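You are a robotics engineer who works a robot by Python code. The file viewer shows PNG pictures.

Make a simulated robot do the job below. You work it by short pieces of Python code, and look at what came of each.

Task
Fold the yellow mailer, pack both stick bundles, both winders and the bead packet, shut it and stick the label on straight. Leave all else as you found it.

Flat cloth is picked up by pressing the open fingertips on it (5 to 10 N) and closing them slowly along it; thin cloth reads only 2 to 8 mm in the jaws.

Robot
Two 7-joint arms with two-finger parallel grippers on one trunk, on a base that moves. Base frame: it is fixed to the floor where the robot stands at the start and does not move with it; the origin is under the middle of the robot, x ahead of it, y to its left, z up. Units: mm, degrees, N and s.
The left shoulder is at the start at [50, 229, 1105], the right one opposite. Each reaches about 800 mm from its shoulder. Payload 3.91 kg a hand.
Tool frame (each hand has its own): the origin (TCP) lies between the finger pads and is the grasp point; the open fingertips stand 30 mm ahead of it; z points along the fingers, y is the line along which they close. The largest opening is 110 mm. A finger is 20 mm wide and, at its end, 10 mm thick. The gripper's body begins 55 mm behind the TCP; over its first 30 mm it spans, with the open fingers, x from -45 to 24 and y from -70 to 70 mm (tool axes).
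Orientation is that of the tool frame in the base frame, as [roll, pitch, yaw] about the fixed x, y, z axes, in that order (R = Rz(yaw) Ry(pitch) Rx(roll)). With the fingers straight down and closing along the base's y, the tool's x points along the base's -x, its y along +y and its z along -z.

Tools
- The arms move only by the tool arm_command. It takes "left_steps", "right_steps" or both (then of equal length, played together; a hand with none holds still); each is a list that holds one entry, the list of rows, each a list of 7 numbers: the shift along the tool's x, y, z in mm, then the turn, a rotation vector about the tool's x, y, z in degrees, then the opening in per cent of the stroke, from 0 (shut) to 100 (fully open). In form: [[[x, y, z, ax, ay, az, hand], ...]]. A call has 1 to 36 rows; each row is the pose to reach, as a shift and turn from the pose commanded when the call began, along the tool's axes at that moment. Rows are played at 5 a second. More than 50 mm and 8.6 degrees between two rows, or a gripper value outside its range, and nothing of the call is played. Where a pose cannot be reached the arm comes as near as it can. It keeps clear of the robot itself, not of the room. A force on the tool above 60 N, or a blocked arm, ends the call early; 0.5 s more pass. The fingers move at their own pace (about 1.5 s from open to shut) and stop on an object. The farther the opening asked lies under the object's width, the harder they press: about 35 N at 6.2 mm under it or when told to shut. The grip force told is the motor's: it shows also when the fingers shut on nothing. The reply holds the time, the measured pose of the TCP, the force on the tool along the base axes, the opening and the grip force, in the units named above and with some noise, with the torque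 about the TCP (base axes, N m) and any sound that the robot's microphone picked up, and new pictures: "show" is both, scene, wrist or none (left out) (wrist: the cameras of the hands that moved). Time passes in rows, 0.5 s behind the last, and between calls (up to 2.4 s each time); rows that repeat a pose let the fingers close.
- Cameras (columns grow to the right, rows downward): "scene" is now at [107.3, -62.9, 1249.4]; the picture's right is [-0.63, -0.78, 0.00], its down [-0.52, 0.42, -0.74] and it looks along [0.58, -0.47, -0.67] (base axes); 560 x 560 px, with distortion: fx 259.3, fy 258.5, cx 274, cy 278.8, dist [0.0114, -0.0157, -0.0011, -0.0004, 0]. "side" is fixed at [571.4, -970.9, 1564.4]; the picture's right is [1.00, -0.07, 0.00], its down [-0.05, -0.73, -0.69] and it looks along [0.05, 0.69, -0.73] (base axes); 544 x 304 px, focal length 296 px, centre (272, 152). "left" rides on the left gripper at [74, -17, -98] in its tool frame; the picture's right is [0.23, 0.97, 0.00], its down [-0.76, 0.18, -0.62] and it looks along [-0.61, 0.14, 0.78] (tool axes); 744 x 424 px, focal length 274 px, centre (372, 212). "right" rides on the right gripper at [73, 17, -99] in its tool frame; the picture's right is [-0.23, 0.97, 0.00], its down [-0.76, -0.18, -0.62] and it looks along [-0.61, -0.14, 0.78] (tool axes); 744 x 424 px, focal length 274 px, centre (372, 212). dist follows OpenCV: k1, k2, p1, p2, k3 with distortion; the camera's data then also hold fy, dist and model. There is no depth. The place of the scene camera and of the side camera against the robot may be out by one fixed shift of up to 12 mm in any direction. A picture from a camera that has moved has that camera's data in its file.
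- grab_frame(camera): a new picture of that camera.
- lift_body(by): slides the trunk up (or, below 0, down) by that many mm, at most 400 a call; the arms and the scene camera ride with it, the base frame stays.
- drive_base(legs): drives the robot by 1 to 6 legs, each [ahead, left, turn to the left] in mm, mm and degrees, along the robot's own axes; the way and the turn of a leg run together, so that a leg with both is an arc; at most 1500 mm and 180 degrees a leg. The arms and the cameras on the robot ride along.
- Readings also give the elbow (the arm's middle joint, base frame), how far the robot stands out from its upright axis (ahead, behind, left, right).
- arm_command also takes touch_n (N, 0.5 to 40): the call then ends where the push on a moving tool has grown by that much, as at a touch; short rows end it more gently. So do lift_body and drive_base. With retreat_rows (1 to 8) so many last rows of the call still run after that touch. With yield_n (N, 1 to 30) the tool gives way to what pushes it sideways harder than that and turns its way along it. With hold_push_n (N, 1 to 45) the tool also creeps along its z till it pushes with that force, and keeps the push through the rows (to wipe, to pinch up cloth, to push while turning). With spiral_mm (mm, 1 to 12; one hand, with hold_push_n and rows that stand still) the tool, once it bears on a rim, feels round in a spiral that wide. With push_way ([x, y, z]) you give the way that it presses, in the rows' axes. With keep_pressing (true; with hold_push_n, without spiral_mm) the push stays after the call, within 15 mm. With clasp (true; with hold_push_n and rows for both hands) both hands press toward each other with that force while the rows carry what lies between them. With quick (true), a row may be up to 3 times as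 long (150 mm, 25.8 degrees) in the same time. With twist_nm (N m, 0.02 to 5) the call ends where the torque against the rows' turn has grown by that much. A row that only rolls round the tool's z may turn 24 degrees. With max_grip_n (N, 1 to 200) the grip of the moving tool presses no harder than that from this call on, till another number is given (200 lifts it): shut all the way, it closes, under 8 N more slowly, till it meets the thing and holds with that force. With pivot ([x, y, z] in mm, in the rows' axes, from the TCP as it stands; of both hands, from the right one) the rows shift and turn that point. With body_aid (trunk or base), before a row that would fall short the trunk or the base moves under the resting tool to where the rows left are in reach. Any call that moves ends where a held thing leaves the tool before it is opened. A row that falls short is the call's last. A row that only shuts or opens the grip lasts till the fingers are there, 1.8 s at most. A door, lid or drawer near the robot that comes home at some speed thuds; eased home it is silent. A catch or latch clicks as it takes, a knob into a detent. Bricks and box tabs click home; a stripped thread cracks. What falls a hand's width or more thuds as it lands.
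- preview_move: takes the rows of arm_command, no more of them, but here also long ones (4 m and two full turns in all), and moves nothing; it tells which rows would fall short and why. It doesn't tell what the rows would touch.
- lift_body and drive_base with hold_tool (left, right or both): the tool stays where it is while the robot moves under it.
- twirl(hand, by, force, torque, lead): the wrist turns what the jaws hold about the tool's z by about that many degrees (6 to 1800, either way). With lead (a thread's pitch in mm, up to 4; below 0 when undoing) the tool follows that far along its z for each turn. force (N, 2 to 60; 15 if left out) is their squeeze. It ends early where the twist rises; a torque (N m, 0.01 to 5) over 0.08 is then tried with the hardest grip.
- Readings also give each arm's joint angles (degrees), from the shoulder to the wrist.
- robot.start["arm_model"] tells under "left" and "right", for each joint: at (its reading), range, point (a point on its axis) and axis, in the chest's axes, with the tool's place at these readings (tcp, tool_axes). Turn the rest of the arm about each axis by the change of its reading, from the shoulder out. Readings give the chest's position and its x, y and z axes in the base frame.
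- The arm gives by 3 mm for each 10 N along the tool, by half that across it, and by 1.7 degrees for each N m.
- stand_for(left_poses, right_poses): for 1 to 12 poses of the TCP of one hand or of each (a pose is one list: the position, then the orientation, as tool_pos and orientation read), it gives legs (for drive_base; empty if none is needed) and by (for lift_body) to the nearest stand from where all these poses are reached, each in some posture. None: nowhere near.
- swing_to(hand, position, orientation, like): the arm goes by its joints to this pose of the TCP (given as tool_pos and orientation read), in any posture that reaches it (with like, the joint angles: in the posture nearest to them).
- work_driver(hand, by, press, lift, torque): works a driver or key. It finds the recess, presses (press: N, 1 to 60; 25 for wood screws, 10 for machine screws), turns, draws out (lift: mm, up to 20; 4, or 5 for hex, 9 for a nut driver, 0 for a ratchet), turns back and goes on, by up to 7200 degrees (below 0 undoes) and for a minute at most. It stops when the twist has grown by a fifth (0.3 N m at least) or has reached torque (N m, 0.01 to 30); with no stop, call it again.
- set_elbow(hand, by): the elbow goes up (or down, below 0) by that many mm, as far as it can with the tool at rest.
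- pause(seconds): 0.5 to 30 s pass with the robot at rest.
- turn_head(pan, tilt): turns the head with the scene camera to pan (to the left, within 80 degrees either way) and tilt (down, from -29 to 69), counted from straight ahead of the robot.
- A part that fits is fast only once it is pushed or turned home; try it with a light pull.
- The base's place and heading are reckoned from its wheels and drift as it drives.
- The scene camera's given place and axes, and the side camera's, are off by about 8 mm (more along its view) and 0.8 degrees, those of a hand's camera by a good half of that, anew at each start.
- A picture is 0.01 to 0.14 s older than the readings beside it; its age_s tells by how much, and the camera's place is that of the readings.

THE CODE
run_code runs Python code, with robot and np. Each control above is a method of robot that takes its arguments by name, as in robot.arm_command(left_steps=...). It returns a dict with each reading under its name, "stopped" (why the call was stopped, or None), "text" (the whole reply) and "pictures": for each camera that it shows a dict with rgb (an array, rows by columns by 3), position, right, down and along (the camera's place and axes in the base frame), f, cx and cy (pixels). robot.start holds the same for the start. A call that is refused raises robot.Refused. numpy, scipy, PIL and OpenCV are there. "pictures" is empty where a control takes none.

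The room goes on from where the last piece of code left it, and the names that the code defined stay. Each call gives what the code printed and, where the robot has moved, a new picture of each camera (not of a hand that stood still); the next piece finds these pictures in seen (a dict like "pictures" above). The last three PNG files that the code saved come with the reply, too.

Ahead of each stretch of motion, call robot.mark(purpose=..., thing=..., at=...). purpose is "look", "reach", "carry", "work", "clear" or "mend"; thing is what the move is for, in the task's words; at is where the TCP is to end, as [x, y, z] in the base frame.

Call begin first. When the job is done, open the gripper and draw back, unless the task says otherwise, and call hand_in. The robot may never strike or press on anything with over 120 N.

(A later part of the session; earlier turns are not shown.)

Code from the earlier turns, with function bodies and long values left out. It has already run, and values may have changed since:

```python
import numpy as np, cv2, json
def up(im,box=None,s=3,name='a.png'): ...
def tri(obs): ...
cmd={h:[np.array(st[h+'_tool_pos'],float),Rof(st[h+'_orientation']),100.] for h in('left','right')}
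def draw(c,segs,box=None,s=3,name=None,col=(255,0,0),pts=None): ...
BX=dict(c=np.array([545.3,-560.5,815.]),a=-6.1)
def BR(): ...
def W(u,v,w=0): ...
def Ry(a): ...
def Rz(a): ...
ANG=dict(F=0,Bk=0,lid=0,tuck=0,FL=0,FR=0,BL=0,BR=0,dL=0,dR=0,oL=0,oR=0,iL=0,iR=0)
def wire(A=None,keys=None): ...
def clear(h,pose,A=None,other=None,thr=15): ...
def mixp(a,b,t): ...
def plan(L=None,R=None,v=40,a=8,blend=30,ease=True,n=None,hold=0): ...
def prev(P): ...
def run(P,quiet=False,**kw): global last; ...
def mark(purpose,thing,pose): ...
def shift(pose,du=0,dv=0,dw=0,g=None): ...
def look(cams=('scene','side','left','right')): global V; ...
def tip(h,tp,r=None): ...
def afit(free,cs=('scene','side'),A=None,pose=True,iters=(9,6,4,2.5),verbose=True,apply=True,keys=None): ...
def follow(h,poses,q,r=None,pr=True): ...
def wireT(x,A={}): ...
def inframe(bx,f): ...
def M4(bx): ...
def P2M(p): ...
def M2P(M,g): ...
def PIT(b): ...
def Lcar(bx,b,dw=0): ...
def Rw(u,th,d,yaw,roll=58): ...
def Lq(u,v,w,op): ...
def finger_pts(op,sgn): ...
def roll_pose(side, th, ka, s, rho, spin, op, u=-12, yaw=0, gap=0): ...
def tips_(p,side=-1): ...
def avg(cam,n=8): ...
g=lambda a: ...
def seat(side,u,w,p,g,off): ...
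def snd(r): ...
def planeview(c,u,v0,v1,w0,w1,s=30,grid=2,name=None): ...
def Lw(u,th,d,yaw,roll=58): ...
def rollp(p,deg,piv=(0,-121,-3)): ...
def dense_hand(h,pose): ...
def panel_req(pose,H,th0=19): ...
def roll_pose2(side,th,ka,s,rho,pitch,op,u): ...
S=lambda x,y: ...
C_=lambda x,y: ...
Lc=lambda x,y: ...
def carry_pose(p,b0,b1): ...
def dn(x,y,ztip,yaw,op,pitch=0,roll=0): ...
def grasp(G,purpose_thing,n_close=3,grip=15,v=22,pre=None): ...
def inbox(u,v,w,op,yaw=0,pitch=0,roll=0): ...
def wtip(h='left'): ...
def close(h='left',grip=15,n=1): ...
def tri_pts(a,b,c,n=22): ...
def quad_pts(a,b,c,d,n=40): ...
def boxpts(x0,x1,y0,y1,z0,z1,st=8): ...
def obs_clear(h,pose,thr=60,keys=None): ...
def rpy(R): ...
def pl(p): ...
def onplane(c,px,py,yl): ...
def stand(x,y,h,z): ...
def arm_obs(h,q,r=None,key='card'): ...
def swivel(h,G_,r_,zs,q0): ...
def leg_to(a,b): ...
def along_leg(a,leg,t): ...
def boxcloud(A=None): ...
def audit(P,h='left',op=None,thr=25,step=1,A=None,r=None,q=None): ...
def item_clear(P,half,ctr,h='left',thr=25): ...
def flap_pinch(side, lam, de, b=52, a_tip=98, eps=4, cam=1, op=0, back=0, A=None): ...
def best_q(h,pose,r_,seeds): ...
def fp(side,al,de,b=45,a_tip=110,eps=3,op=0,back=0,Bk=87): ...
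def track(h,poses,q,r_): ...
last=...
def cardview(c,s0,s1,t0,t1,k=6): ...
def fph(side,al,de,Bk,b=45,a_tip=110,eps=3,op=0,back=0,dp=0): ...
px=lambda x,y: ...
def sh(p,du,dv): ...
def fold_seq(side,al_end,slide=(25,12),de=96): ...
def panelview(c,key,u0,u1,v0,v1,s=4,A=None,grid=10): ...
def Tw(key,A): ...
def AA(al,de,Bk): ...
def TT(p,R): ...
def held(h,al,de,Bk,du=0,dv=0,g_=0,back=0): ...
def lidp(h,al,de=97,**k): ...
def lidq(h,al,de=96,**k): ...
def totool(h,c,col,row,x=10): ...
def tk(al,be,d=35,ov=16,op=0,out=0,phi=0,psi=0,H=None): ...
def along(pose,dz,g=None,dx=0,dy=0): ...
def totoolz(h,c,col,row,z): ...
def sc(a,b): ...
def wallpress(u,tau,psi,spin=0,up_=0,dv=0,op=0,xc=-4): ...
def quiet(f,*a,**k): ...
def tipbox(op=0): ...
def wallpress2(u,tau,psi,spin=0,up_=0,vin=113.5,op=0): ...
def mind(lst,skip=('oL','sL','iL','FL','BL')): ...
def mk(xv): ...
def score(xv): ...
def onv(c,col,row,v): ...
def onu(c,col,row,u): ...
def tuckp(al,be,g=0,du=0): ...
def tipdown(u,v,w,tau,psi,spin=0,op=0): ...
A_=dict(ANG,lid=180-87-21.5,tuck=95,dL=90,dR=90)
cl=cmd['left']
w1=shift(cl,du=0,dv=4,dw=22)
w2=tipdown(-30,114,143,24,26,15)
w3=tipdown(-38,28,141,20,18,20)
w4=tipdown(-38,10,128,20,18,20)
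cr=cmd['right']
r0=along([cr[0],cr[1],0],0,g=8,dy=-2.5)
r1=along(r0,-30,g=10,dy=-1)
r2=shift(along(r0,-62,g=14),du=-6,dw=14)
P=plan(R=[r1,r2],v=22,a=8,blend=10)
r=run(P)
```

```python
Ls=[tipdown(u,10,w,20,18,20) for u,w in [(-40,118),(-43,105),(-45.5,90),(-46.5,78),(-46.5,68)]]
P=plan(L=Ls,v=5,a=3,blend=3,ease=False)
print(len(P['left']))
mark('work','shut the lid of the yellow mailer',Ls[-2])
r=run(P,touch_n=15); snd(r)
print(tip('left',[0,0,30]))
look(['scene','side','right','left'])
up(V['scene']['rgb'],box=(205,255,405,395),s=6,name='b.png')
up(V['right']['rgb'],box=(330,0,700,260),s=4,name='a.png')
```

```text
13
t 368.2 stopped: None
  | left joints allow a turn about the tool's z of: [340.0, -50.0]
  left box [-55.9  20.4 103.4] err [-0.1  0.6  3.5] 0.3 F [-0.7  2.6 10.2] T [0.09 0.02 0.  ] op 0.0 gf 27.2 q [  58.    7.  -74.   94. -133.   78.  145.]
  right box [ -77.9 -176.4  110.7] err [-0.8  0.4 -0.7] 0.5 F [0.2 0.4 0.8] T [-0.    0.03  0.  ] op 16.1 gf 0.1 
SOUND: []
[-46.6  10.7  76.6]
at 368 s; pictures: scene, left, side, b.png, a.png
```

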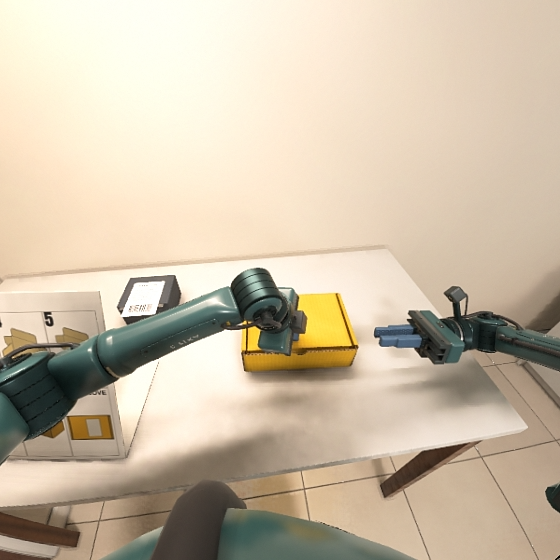

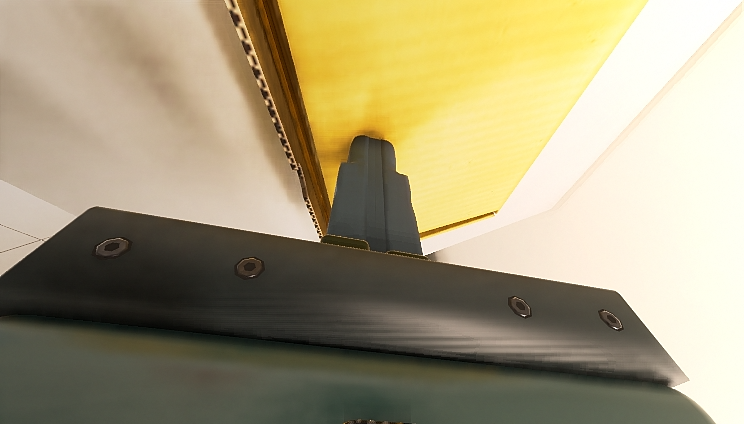

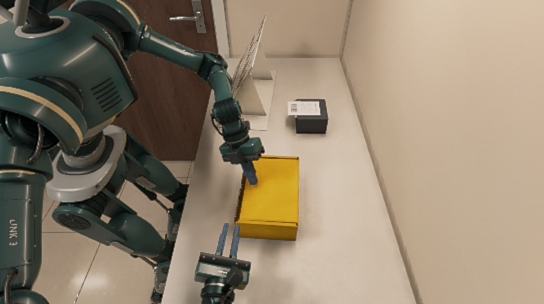

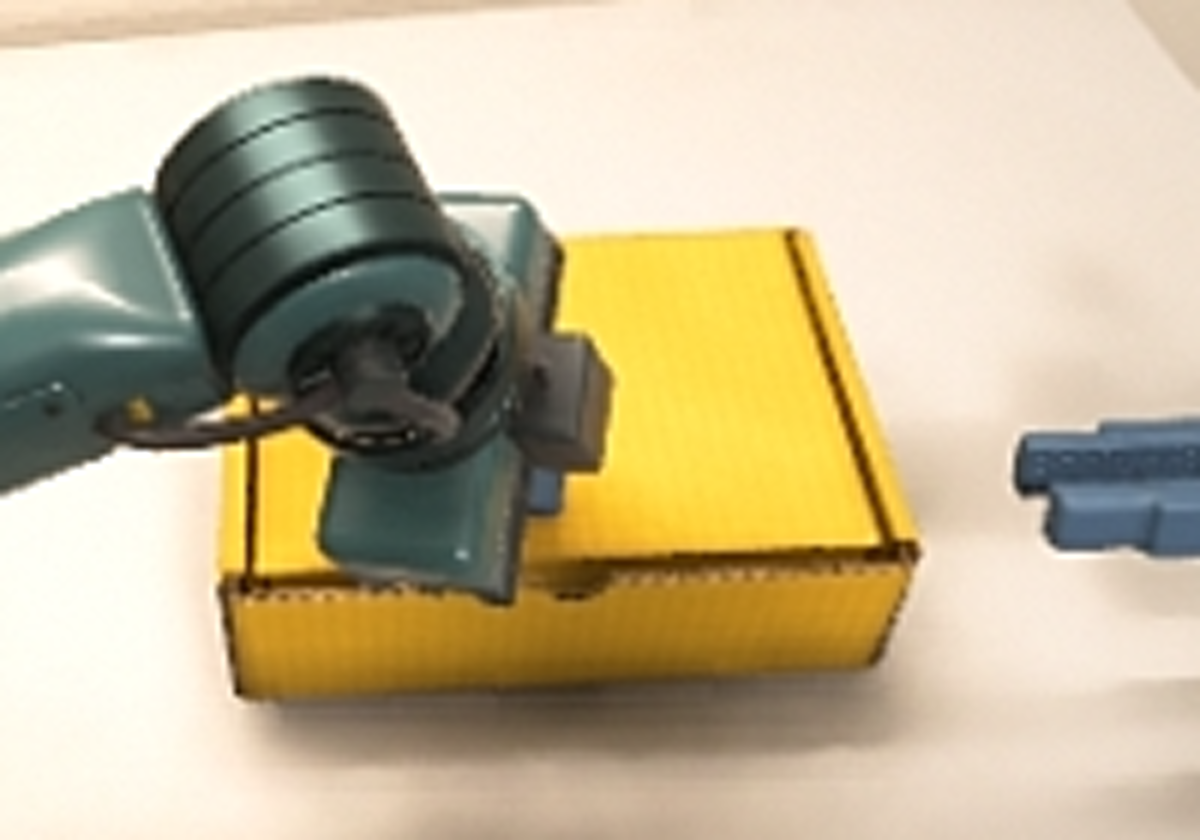

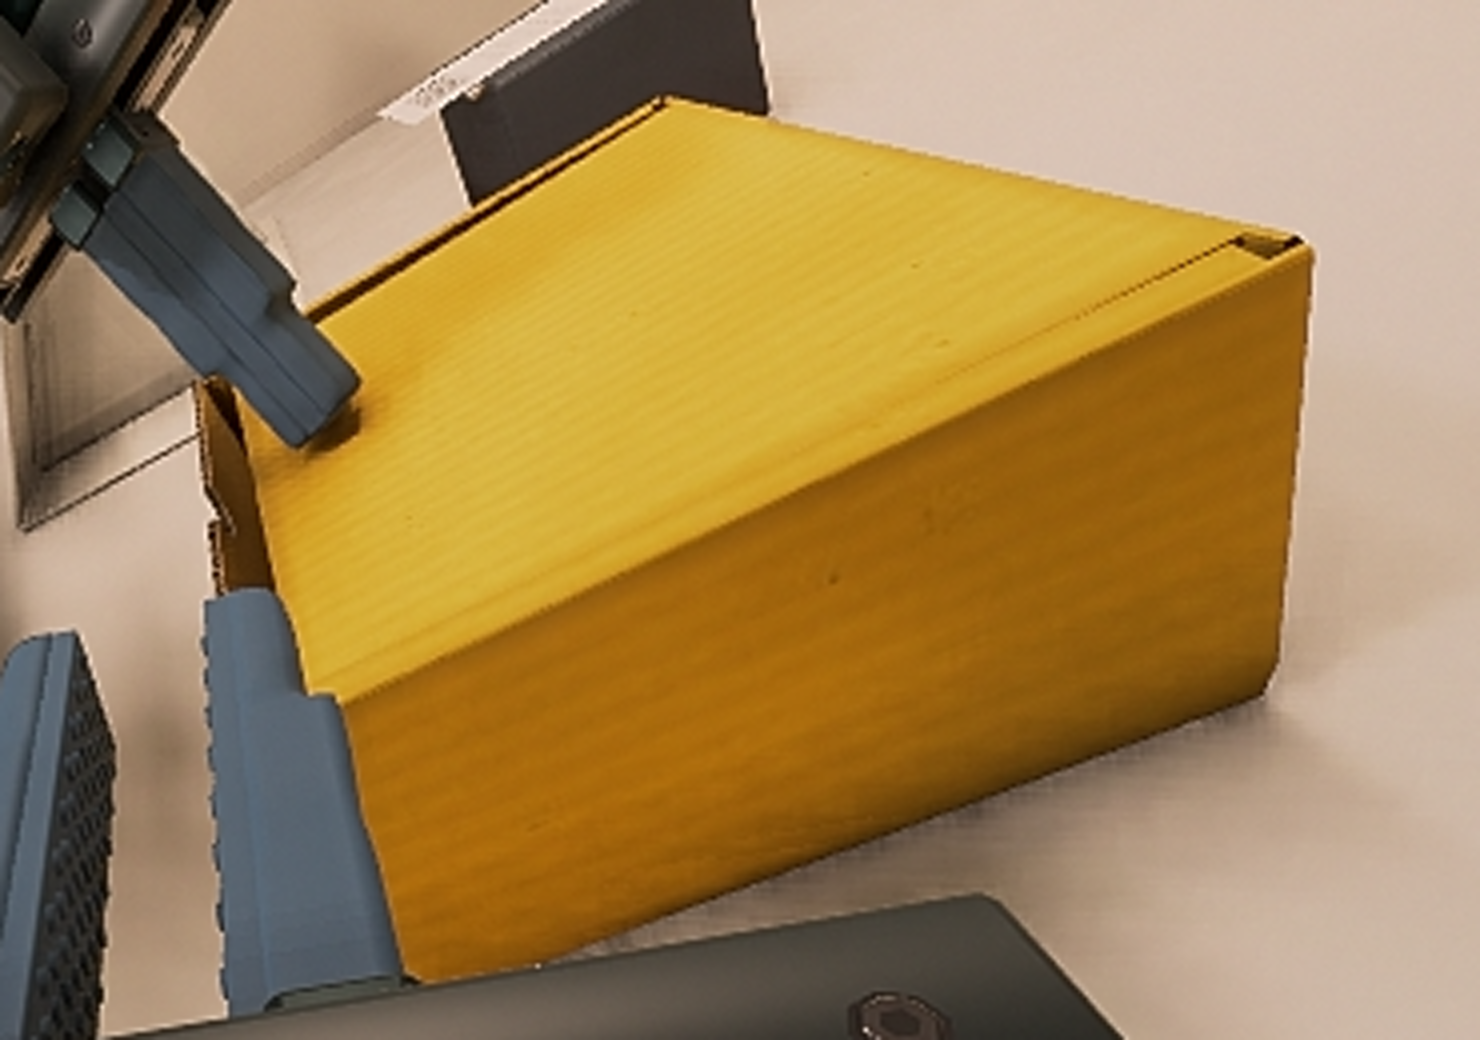

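```python
ANG.update(lid=93,Bk=87,tuck=88,dL=90,dR=90)
LAB=dict(n=np.array([687.5,-116,895.4]),a=-4.0)
def labpose(rel=30,p=5,off=-18,depth=17,back=0,op=0,dz=0,n=None,a=None):
    n=LAB['n'] if n is None else n; a=LAB['a'] if a is None else a
    Rl=Rz(a)
    h=np.radians(rel)
    z=np.array([np.cos(h),np.sin(h),0]); x=np.array([np.sin(h),-np.cos(h),0])
    R_=Rl@Ry(p)@np.column_stack([x,np.cross(z,x),z])
    tp=n+Rl@np.array([depth,off,dz])
    return [tp-R_[:,2]*(30+back),R_,op/1.1]
for rel,off in [(25,-20),(30,-15),(30,-5),(35,-10),(40,0)]:
    g=labpose(rel,5,off); pre=labpose(rel,5,off,back=45,op=30)
    print(rel,off,np.round(g[0]),obs_clear('right',g,thr=60),obs_clear('right',pre,thr=60),clear('right',g,thr=40),clear('right',pre,thr=40))
hv=tipdown(25,0,215,10,16,20)
follow('left',[mixp(cmd['left'],hv,t) for t in (.3,.6,1)]+[tipdown(40,-20,78,15,18,20)],np.array(last['left_joint angles']))
```

```text
25 -20 [ 675. -148.  898.] ['wr/card 27', 'f-1/disp 4', 'f+1/label -1'] ['body/card 29', 'f+1/disp 46', 'f+1/label 25'] ['body/table 10', 'cam/table 35', 'wr/table 34'] ['cam/F 32', 'cam/FL 32', 'cam/oL 29', 'cam/sL 29', 'cam/iL 35', 'body/table 14', 'cam/table 39', 'wr/table 38']
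30 -15 [ 677. -145.  898.] ['wr/card 38', 'f-1/disp 4', 'f+1/label -1'] ['body/card 40', 'f+1/disp 44', 'f+1/label 23'] ['body/table 10', 'cam/table 34', 'wr/table 33'] ['cam/F 31', 'cam/lid 35', 'cam/FL 26', 'cam/dL 35', 'cam/oL 23', 'carm/oL 40', 'cam/sL 23', 'cam/iL 30', 'body/table 13', 'cam/table 38', 'wr/table 37']
30 -5 [ 677. -135.  898.] ['wr/card 30', 'f-1/disp 4', 'f+1/label -1'] ['body/card 32', 'f+1/disp 43', 'f+1/label 22'] ['body/table 10', 'cam/table 34', 'wr/table 33'] ['cam/F 40', 'cam/FL 36', 'cam/oL 33', 'cam/sL 33', 'cam/iL 40', 'body/table 13', 'cam/table 38', 'wr/table 37']
35 -10 [ 678. -143.  898.] ['wr/card 49', 'f-1/disp 2', 'f+1/label -1'] ['body/card 50', 'f+1/disp 41', 'f+1/label 20'] ['body/table 9', 'cam/table 33', 'wr/table 32'] ['carm/F 37', 'cam/lid 32', 'cam/FL 23', 'carm/FL 35', 'cam/dL 31', 'cam/oL 20', 'carm/oL 32', 'cam/sL 20', 'carm/sL 32', 'cam/iL 26', 'carm/iL 39', 'body/table 13', 'cam/table 36', 'wr/table 36']
40 0 [ 680. -135.  897.] ['wr/card 56', 'f-1/disp 3', 'f+1/label -1'] ['body/card 56', 'f+1/disp 38', 'f+1/label 18'] ['wr/F 34', 'wr/FL 34', 'wr/oL 34', 'wr/sL 36', 'body/table 9', 'cam/table 32', 'cyl/table 40', 'wr/table 31'] ['wr/F 34', 'cam/lid 34', 'cam/BL 40', 'cam/FL 25', 'carm/FL 36', 'wr/FL 34', 'cam/dL 34', 'cam/oL 22', 'carm/oL 33', 'wr/oL 34', 'cam/sL 23', 'carm/sL 33', 'wr/sL 36', 'cam/iL 29', 'carm/iL 39', 'body/table 12', 'cam/table 35', 'wr/table 34']
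[-34.  15. 144.] [  64.    3.  -72.   88. -128.   83.  143.] 0.0 elbow [ 449. -103. 1075.] [104, 95, 254]
[-12.  11. 188.] [  71.   -1.  -69.   81. -124.   88.  139.] 0.0 elbow [ 460. -126. 1108.] [107, 103, 280]
[ 17.   5. 247.] [  80.   -8.  -66.   69. -120.   93.  133.] 0.0 elbow [ 466. -160. 1157.] [127, 127, 316]
[ 31. -13. 110.] [  66.   -8.  -73.   63. -128.   74.  132.] 0.0 elbow [ 446. -161. 1087.] [110, 109, 288]
at 368 s; pictures: none, as the robot has not moved
```

```python
hv=tipdown(20,5,205,10,16,20)
P=plan(L=[shift(cmd['left'],dw=22),hv],v=35,a=6,blend=14)
mark('clear','lid of the yellow mailer',hv)
r=run(P); snd(r)
look(['scene','side','right','left'])
draw(V['left'],wire(ANG,keys=['lid','F','oL','oR','iL','iR']),s=2,name='left.png')
up(V['scene']['rgb'],box=(205,255,405,395),s=6,name='b.png')
up(V['right']['rgb'],box=(330,0,700,260),s=4,name='a.png')
```

```text
t 370.0 stopped: None
  | left joints allow a turn about the tool's z of: [310.0, -40.0]
  left box [ 10.8   8.6 236.4] err [-0.9 -1.4 -0.1] 0.4 F [-0.2  0.2 -1.1] T [ 0.01 -0.01 -0.02] op 0.0 gf 26.5 q [  78.   -6.  -67.   71. -120.   93.  134.]
  right box [ -77.2 -176.7  110.2] err [-0.2  0.1 -1.2] 0.7 F [-0.2 -0.4  0.5] T [-0.02  0.03 -0.05] op 16.1 gf 0.0 
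SOUND: []
at 370 s; pictures: scene, left, side, left.png, b.png, a.png
```

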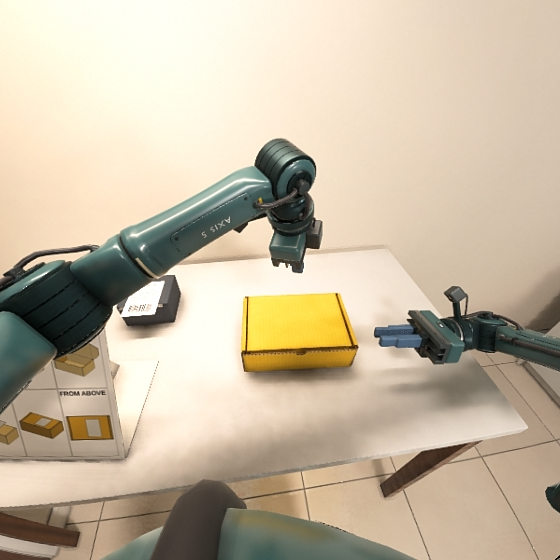

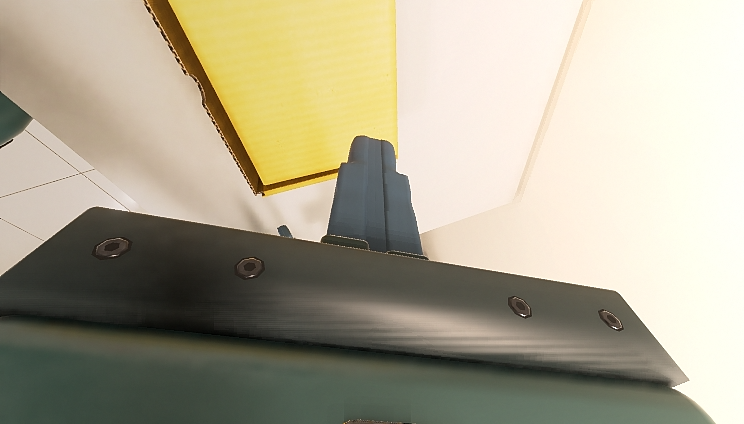

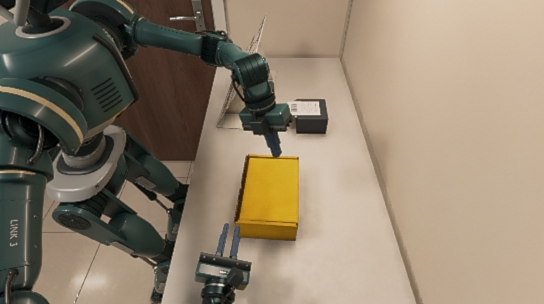

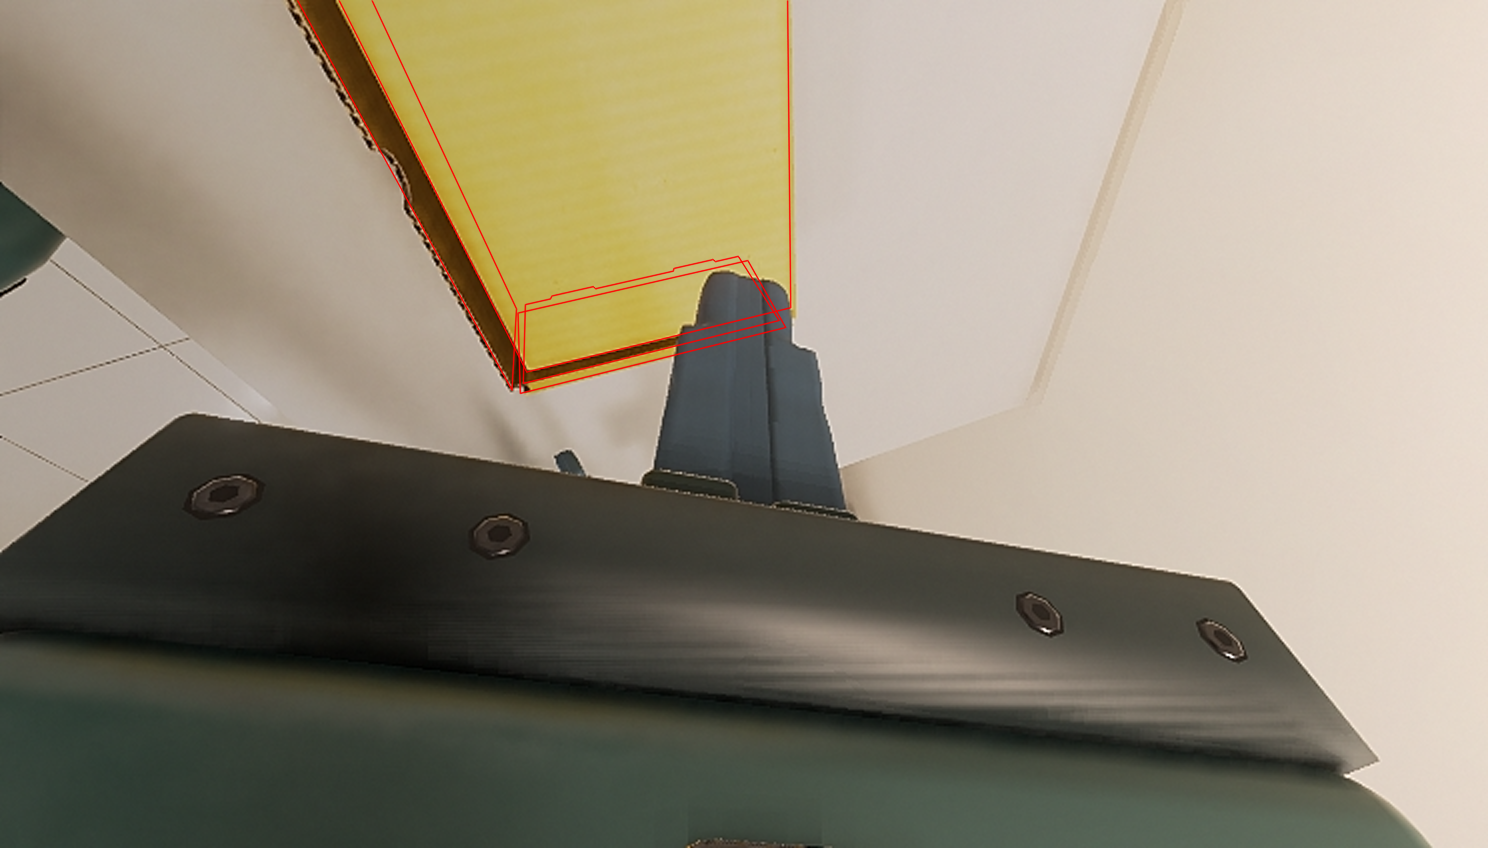

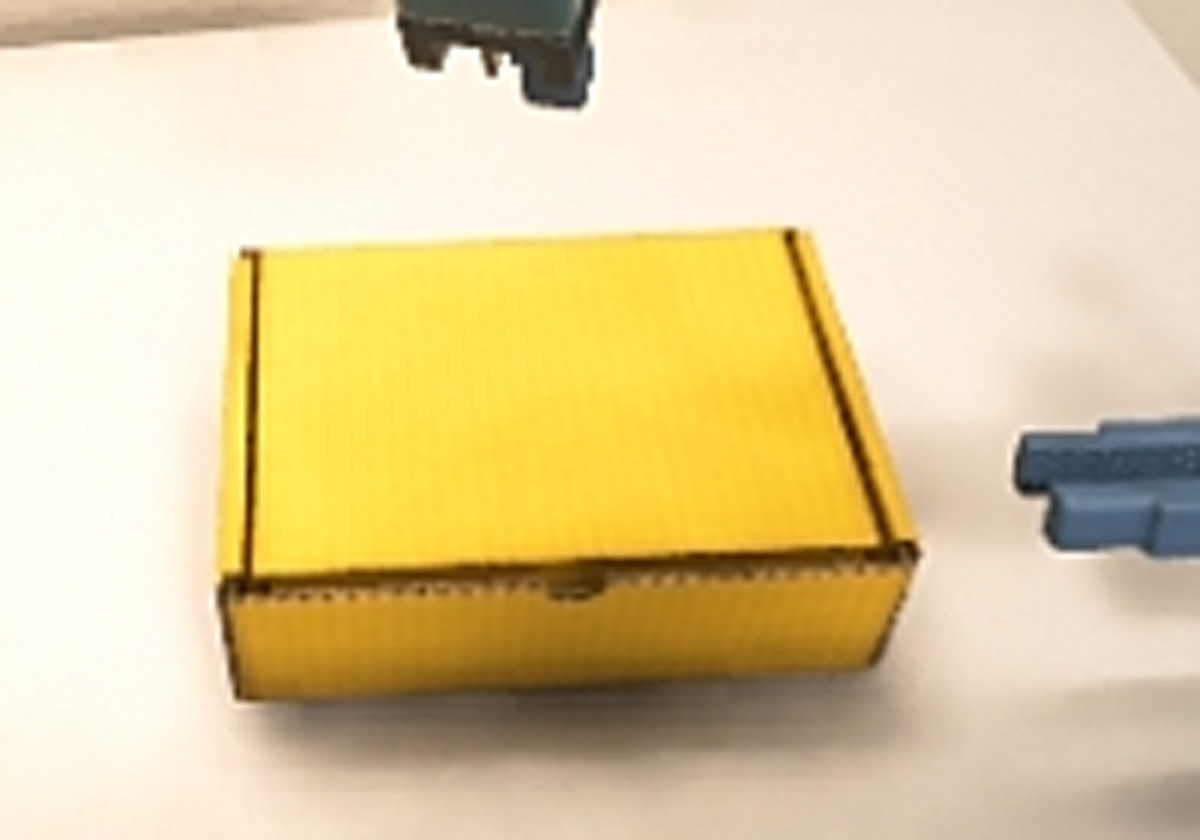

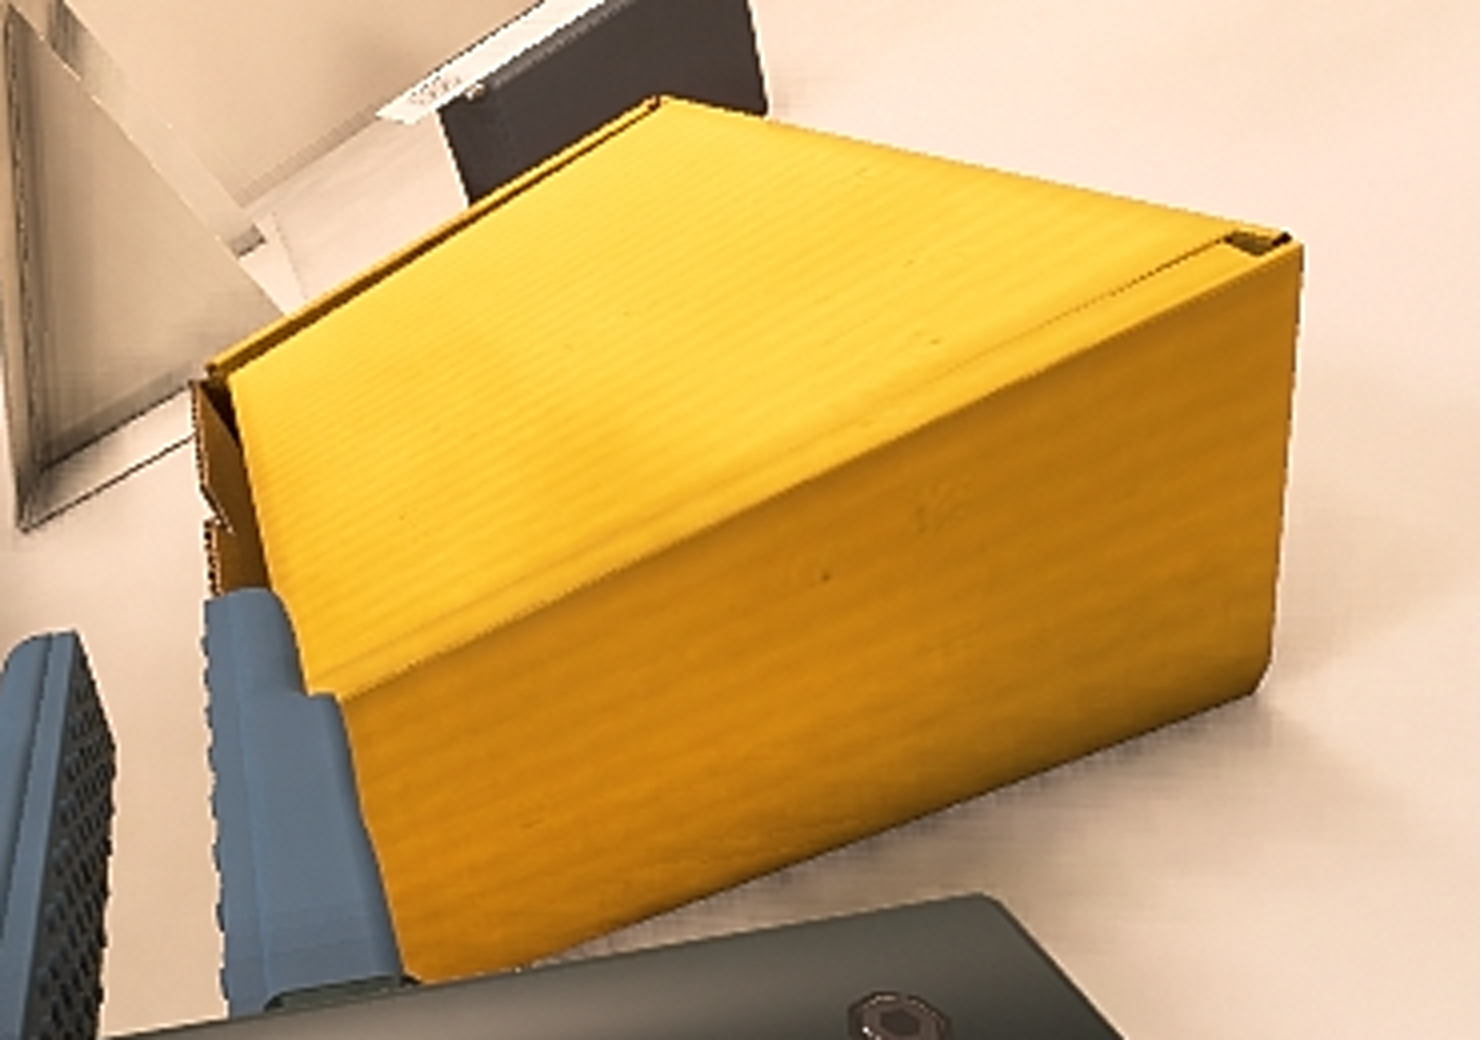

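```python
a=avg('scene',10); a=a['rgb'] if isinstance(a,dict) else a
S0=dict(V['scene']); S0['rgb']=np.uint8(np.clip(a,0,255))
up(S0['rgb'],box=(0,375,135,465),s=10,name='a.png')
up(S0['rgb'],box=(100,260,200,335),s=10,name='b.png')
afit(['F','Bk','lid'],cs=('left','right'),iters=(5,3,2.5),keys=['lid','F','oL','oR','Bk'])
print(BX,ANG)
draw(V['right'],wire(ANG,keys=['lid','F','oL','oR','iL','iR']),box=(330,0,700,260),s=4,name='c.png')
```

```text
shift [ -7.1 -11.5] turn 1.49 {'F': 92.0, 'Bk': 87.0, 'lid': 93.0} n 49 med 0.15
{'c': array([ 592.37, -478.8 ,  822.7 ]), 'a': np.float64(-6.997770010345687)} {'F': np.float64(92.03807703935271), 'Bk': np.float64(87.0), 'lid': np.float64(93.0), 'tuck': 88, 'FL': 90, 'FR': 90, 'BL': 90, 'BR': 90, 'dL': 90, 'dR': 90, 'oL': 90, 'oR': 90, 'iL': 180, 'iR': 180}
at 370 s; pictures: a.png, b.png, c.png
```

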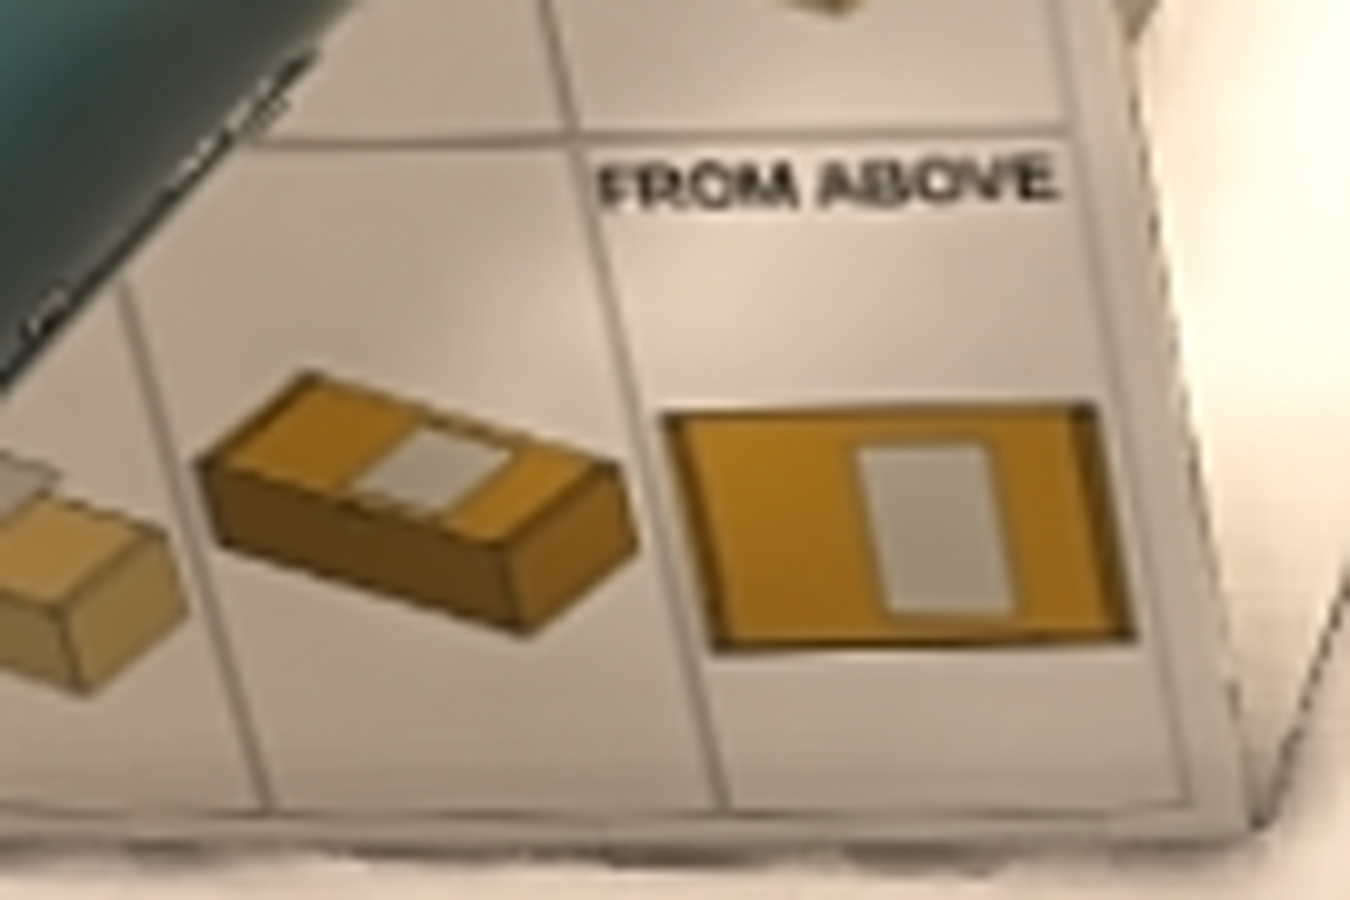

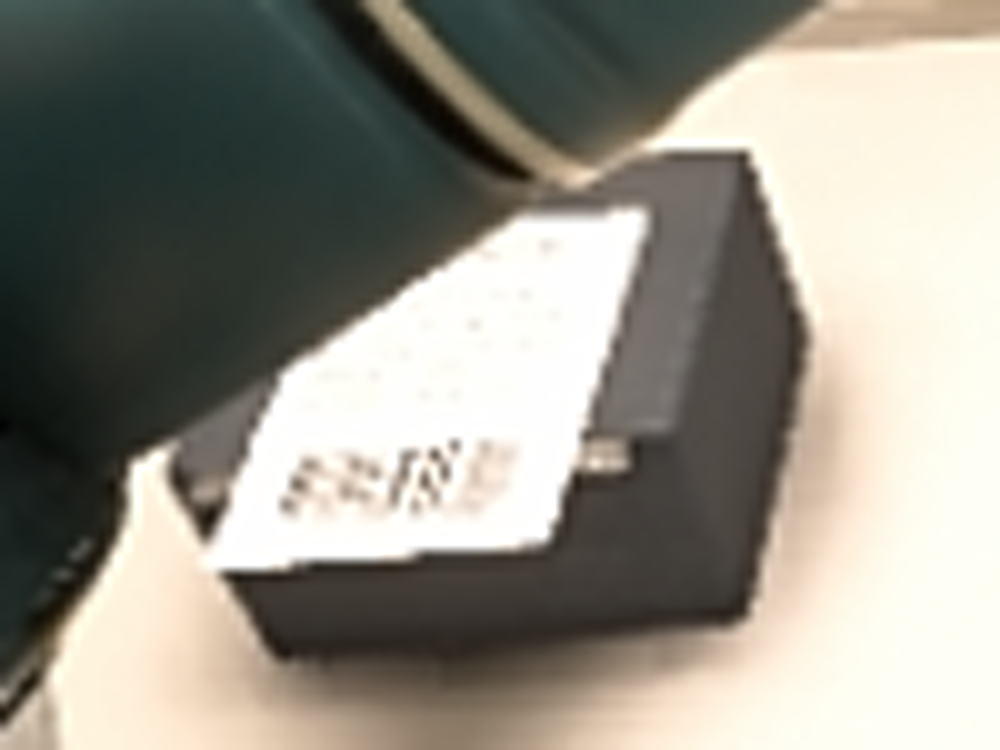

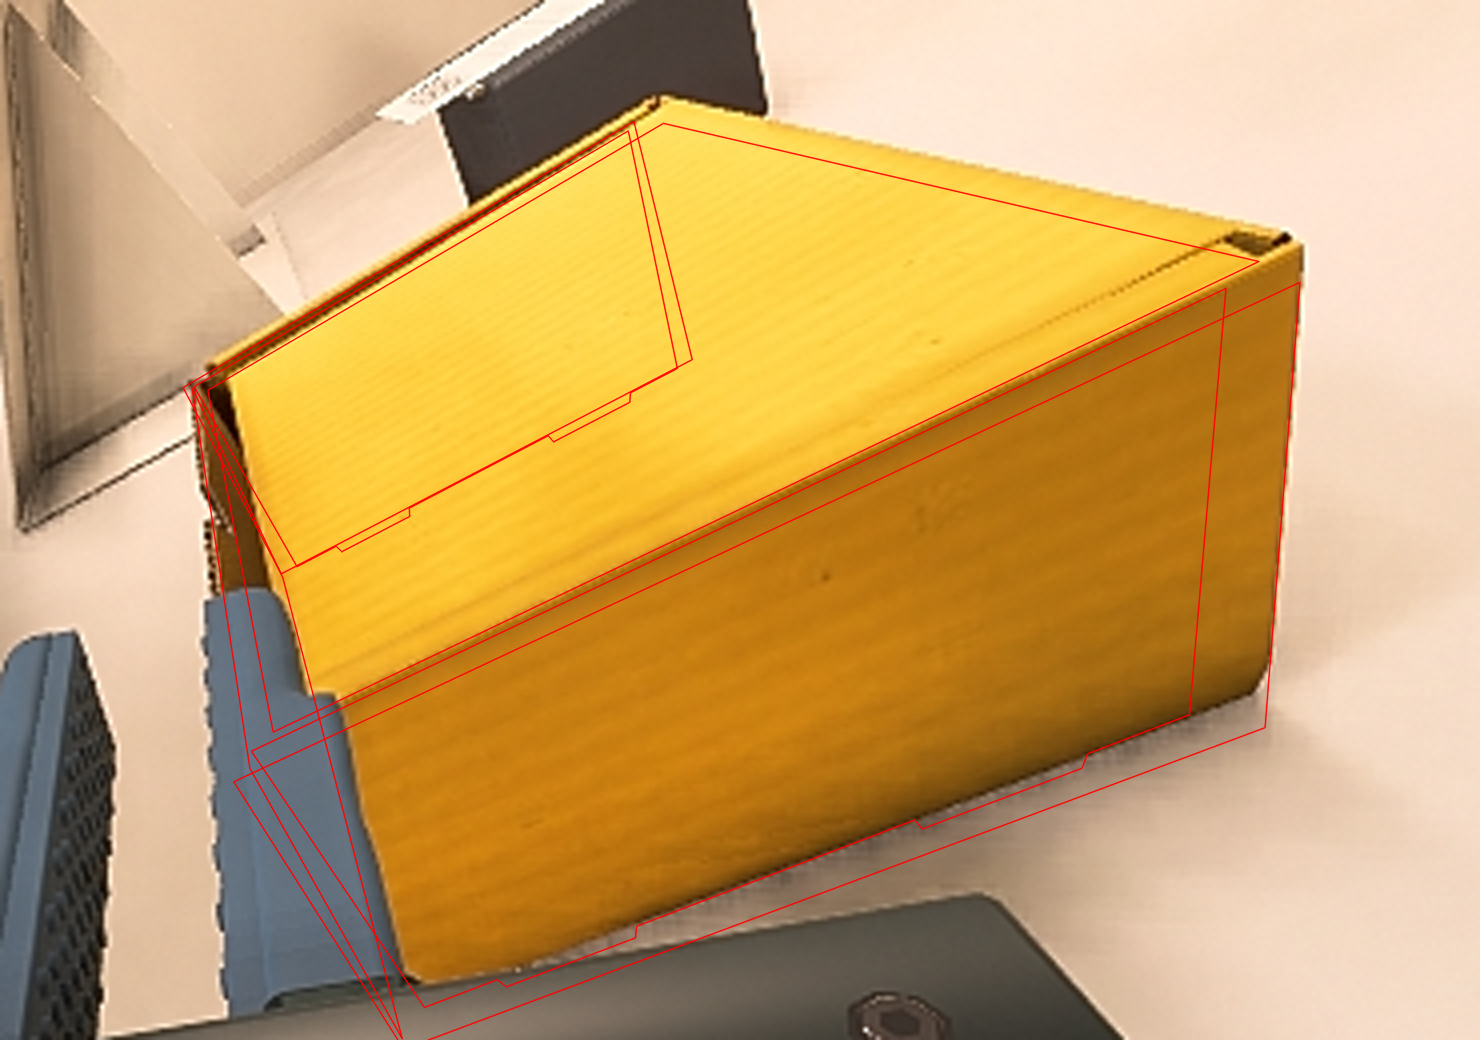

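```python
BX['c']=np.array([601.06,-468.5,822.7]); BX['a']=-8.487; ANG['F']=86.5
r_=V['right']
for nm,ob in [('FR',[(S0,154.9,314.2),(r_,432.5,30.5)]),('FL',[(S0,121.0,317.0),(r_,424.5,28.75)]),('rodR',[(S0,162.5,305.5),(r_,330+481/4,90/4)])]:
    print(nm,tri(ob))
def hz(x,y,z,hd,spin,p=0,op=0):
    h=np.radians(hd); zz=np.array([np.cos(h),np.sin(h),0]); xx=np.array([0,0,1.])
    R_=np.column_stack([xx,np.cross(zz,xx),zz])@Ry(-p)@Rz(spin)
    return [np.array([x,y,z],float),R_,op/1.1]
pre=labpose(35,5,-4,back=40,op=32)
print(np.round(pre[0]),np.round(pre[1],2),np.round(hz(0,0,0,31,90,4)[1],2))
wa=hz(503,-598,968,79,22,2,18); wb=hz(532,-440,985,63,48,4,24); wc=hz(592,-245,962,41,82,5,30); wd=labpose(35,5,-4,back=52,op=32,dz=10)
P=plan(R=[wa,wb,wc,wd,pre],v=45,a=8,blend=35)
audit(P,'right',thr=32)
print(prev(P))
```

```text
FR (array([ 683.21, -151.24,  893.84]), [0.9, 0.9])
FL (array([690.41, -75.52, 892.15]), [0.7, 0.7])
rodR (array([ 712.71, -163.57,  890.4 ]), [1.6, 1.6])
[ 644. -157.  900.] [[ 0.51 -0.09  0.85]
 [-0.86  0.01  0.52]
 [-0.05 -1.   -0.07]] [[ 0.52 -0.06  0.86]
 [-0.86 -0.04  0.51]
 [ 0.   -1.   -0.07]]
0 [ 505 -590  946] [  34   71  -66   84   -4   72 -106]  elb 1110.0 [590, 676] 241 [] []
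1 [ 510 -562  964] [ 35  73 -67  93  -3  63 -99]  elb 1121.0 [590, 646] 220 [] []
2 [ 519 -524  972] [ 35  73 -67 100  -1  51 -94]  elb 1119.0 [590, 604] 187 [] []
3 [ 528 -486  976] [ 36  70 -68 106   2  39 -89]  elb 1110.0 [590, 562] 155 [] ['body/F 17', 'body/lid 14', 'body/tuck 19']
4 [ 538 -448  980] [ 37  67 -69 111   4  27 -85]  elb 1097.0 [590, 519] 132 [] ['body/F 8', 'body/lid 6', 'body/tuck 6']
5 [ 548 -410  981] [ 36  62 -68 115   7  16 -83]  elb 1076.0 [590, 476] 117 [] ['body/F 6', 'body/lid 12', 'body/tuck 11']
6 [ 560 -374  979] [ 32  54 -64 115   9   6 -83]  elb 1042.0 [590, 433] 110 [] ['body/F 5', 'body/lid 13', 'body/tuck 12']
7 [ 573 -339  975] [ 28  44 -59 114   9  -3 -82]  elb 1002.0 [590, 391] 109 [] ['body/F 4', 'body/lid 11', 'body/tuck 11']
8 [ 586 -305  970] [ 24  34 -55 112   7 -11 -81]  elb 965.0 [587, 347] 110 [] ['body/F 2', 'body/lid 8', 'body/tuck 8']
9 [ 598 -270  966] [ 20  23 -51 109   4 -17 -80]  elb 935.0 [568, 303] 112 [] ['body/F 2', 'body/lid 7', 'body/tuck 7']
10 [ 612 -235  959] [ 17  12 -48 104  -1 -21 -78]  elb 915.0 [522, 257] 113 [] ['body/F 4', 'body/lid 11', 'body/tuck 13']
11 [ 629 -200  943] [ 13   0 -44  94  -8 -20 -77]  elb 906.0 [466, 209] 103 [] ['body/F 28', 'cam/F 18', 'cyl/F 22']
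12 [ 648 -168  922] [ 10 -13 -37  83 -16 -13 -78]  elb 913.0 [415, 163] 98 [] ['cam/F 23', 'carm/F 17', 'wr/F 32']
13 [ 662 -147  907] [ 10 -22 -30  73 -24  -7 -77]  elb 928.0 [384, 134] 106 ['f+1/label 20'] ['cam/FL 25', 'cam/oL 22', 'cam/sL 22']
14 [ 670 -142  898] [ 12 -22 -31  68 -42  -6 -56]  elb 931.0 [378, 129] 104 ['f+1/label 18'] ['cam/FL 32', 'cam/oL 29', 'cam/sL 29']
15 rows: every row is in reach
every row is in reach
at 370 s; pictures: scene, side
```

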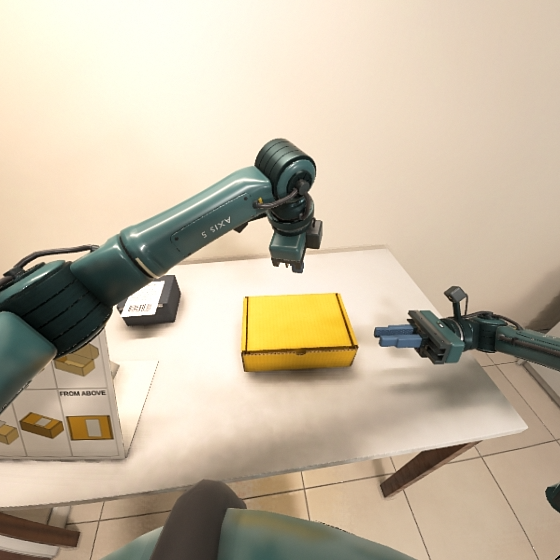

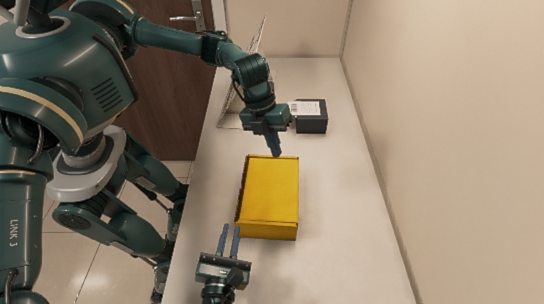

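```python
LAB['n']=np.array([687.2,-114.7,894.3])
qR=np.array(last['right_joint angles'])
for rel,off,p in [(35,-4,5),(40,-8,5),(45,-10,6),(50,-10,8),(45,-15,10)]:
    pre=labpose(rel,p,off,back=35,op=32); g=labpose(rel,p,off,depth=15)
    wa=hz(503,-598,975,79,18,2,18); wb=hz(530,-450,1003,66,40,4,24); wc=hz(600,-250,995,rel+8,78,6,30); wd=labpose(rel,p,off,back=42,op=32,dz=22)
    seq=[cmd['right']]
    for w_ in (wa,wb,wc,wd,pre,g):
        a=seq[-1]; seq+=[mixp(a,w_,t) for t in (.25,.5,.75,1)]
    qs,es=track('right',seq,qR,last)
    print(rel,off,p,np.round(qs[-5]),np.round(qs[-1]),round(max(es),1),obs_clear('right',g,thr=45),[s for s in clear('right',pre,thr=30)])
    follow('right',[g],qs[-1])
```

```text
35 -4 5 [ 14. -22. -32.  66. -56.  -6. -41.] [ 25. -21. -38.  53. -91. -10.   4.] 0.2 ['wr/card 42', 'f-1/disp 4', 'f-1/label -2'] ['body/table 11']
[ 25. 341.  74.] [ 25. -21. -38.  53. -91. -10.   4.] 0.0 elbow [ 291. -430.  952.] 
40 -8 5 [ 17. -16. -36.  67. -20.  -5. -68.] [ 23. -22. -32.  55. -22.   0. -70.] 0.0 ['f-1/disp 5', 'f-1/label -2'] ['wr/F 28', 'cam/FL 26', 'wr/FL 28', 'cam/oL 23', 'wr/oL 29', 'cam/sL 23', 'cam/iL 29', 'body/table 10']
[ 27. 335.  74.] [ 23. -22. -32.  55. -22.   0. -70.] 0.0 elbow [ 285. -430.  949.] 
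45 -10 6 [ 23.  -9. -45.  68.  -9.  -5. -67.] [ 28. -14. -42.  56. -10.  -1. -67.] 0.0 ['f-1/disp 4', 'f-1/label -2'] ['wr/F 3', 'cam/lid 28', 'wr/lid 18', 'wr/tuck 21', 'cam/BL 19', 'cam/FL 20', 'carm/FL 27', 'wr/FL 4', 'cam/dL 27', 'wr/dL 23', 'cam/oL 16', 'carm/oL 23', 'wr/oL 5', 'cam/sL 16', 'carm/sL 24', 'wr/sL 8', 'cam/iL 22', 'carm/iL 30', 'wr/iL 12', 'body/table 11']
[ 29. 331.  74.] [ 28. -14. -42.  56. -10.  -1. -67.] 0.0 elbow [ 310. -465.  950.] 
50 -10 8 [ 30.  -3. -53.  68.   2.  -4. -64.] [ 35.  -9. -53.  56.   2.   0. -64.] 0.0 ['f-1/disp 4', 'f-1/label -2'] ['wr/F -20', 'cam/lid 25', 'carm/lid 30', 'wr/lid -5', 'wr/tuck -3', 'cam/BL 15', 'carm/BL 26', 'cam/FL 27', 'carm/FL 21', 'wr/FL -19', 'cam/dL 24', 'carm/dL 29', 'wr/dL 1', 'cam/oL 13', 'carm/oL 18', 'wr/oL -18', 'cam/sL 13', 'carm/sL 18', 'wr/sL -15', 'cam/iL 19', 'carm/iL 24', 'wr/iL -11', 'body/table 12']
[ 31. 329.  74.] [ 35.  -9. -53.  56.   2.   0. -64.] 0.0 elbow [ 339. -493.  961.] 
45 -15 10 [ 25.  -6. -47.  71.  -6. -10. -63.] [ 30. -12. -46.  59.  -6.  -6. -63.] 0.0 ['f-1/disp 4', 'f-1/label -2'] ['wr/F 1', 'cam/lid 23', 'wr/lid 16', 'wr/tuck 18', 'cam/BL 15', 'cam/FL 15', 'carm/FL 21', 'wr/FL 1', 'cam/dL 22', 'wr/dL 21', 'cam/oL 11', 'carm/oL 18', 'wr/oL 2', 'cam/sL 11', 'carm/sL 19', 'wr/sL 5', 'cam/iL 17', 'carm/iL 25', 'wr/iL 9', 'body/table 16']
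[ 30. 326.  75.] [ 30. -12. -46.  59.  -6.  -6. -63.] 0.0 elbow [ 317. -477.  950.]
at 370 s; pictures: none, as the robot has not moved
```

```python
REL,PP,OFF=38,6,-8
pre=labpose(REL,PP,OFF,back=32,op=32); g=labpose(REL,PP,OFF,depth=15,op=20)
wa=hz(503,-600,978,79,18,2,18); wb=hz(530,-455,1006,66,40,4,24); wc=hz(604,-248,1000,45,78,6,30); wd=labpose(REL,PP,OFF,back=42,op=32,dz=26)
P=plan(R=[wa,wb,wc,wd,pre],v=42,a=8,blend=30)
audit(P,'right',thr=34)
P2=plan(R=[wa,wb,wc,wd,pre,g,shift(g,dw=20)],v=42,a=8,blend=10)
print(prev(P2))
print([round(float(np.min(np.linalg.norm(np.array([q_[0]+q_[1]@[0,0,30] for q_ in P['right']])-wtip('left'),axis=1))))])
```

```text
0 [ 505 -593  947] [  33   71  -66   84   -4   73 -107]  elb 1110.0 [590, 679] 244 [] []
1 [ 509 -571  970] [  35   74  -66   92   -3   65 -103]  elb 1124.0 [590, 655] 230 [] []
2 [ 517 -534  984] [ 36  74 -66 100  -2  54 -97]  elb 1126.0 [590, 615] 202 [] []
3 [ 526 -495  991] [ 37  72 -67 107  -1  42 -91]  elb 1120.0 [590, 573] 173 [] ['body/FR 30', 'body/oR 26', 'body/sR 25']
4 [ 535 -457  999] [ 39  69 -68 112   0  30 -86]  elb 1111.0 [590, 530] 151 [] ['body/lid 29', 'body/tuck 31', 'body/FR 31']
5 [ 547 -418 1003] [ 41  64 -70 116   2  18 -81]  elb 1096.0 [590, 486] 137 [] ['body/F 33', 'body/lid 31', 'body/tuck 31']
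6 [ 561 -383 1003] [ 40  58 -69 116   5   8 -79]  elb 1070.0 [590, 445] 127 [] ['body/F 28', 'body/lid 28', 'body/tuck 28']
7 [ 575 -348 1002] [ 38  50 -66 116   7  -1 -78]  elb 1039.0 [590, 403] 126 [] ['body/F 26', 'body/lid 27', 'body/tuck 27']
8 [ 590 -313 1001] [ 35  41 -63 114   7 -10 -76]  elb 1008.0 [589, 360] 128 [] ['body/F 25', 'body/lid 28', 'body/tuck 28']
9 [ 604 -278  999] [ 33  31 -60 111   5 -18 -73]  elb 980.0 [577, 317] 130 [] ['body/F 26', 'body/lid 33', 'body/tuck 33']
10 [ 618 -244  997] [ 31  21 -57 107   3 -24 -71]  elb 957.0 [549, 274] 133 [] []
11 [ 634 -211  982] [ 27  11 -54 100  -3 -26 -68]  elb 935.0 [502, 230] 121 [] ['body/F 32', 'body/oL 31', 'body/sL 31']
12 [ 649 -184  957] [ 22   0 -48  91 -11 -22 -67]  elb 921.0 [455, 192] 100 [] ['wr/F 26', 'wr/lid 30', 'wr/tuck 31']
13 [ 664 -157  932] [ 17 -11 -41  79 -19 -15 -66]  elb 920.0 [409, 154] 94 ['f+1/label 22'] ['wr/F 28', 'cam/lid 20', 'cam/FL 12']
14 [ 674 -144  908] [ 16 -17 -36  71 -24  -9 -67]  elb 927.0 [387, 139] 92 ['f+1/disp 33', 'f+1/label 8'] ['cam/FL 27', 'cam/oL 24', 'cam/sL 24']
15 [ 677 -142  897] [ 16 -19 -34  67 -25  -6 -67]  elb 930.0 [381, 139] 89 ['f+1/disp 29', 'f+1/label 16'] ['cam/FL 30', 'cam/oL 27', 'cam/sL 27']
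17 rows: every row is in reach
every row is in reach
[91]
at 370 s; pictures: scene, side
```

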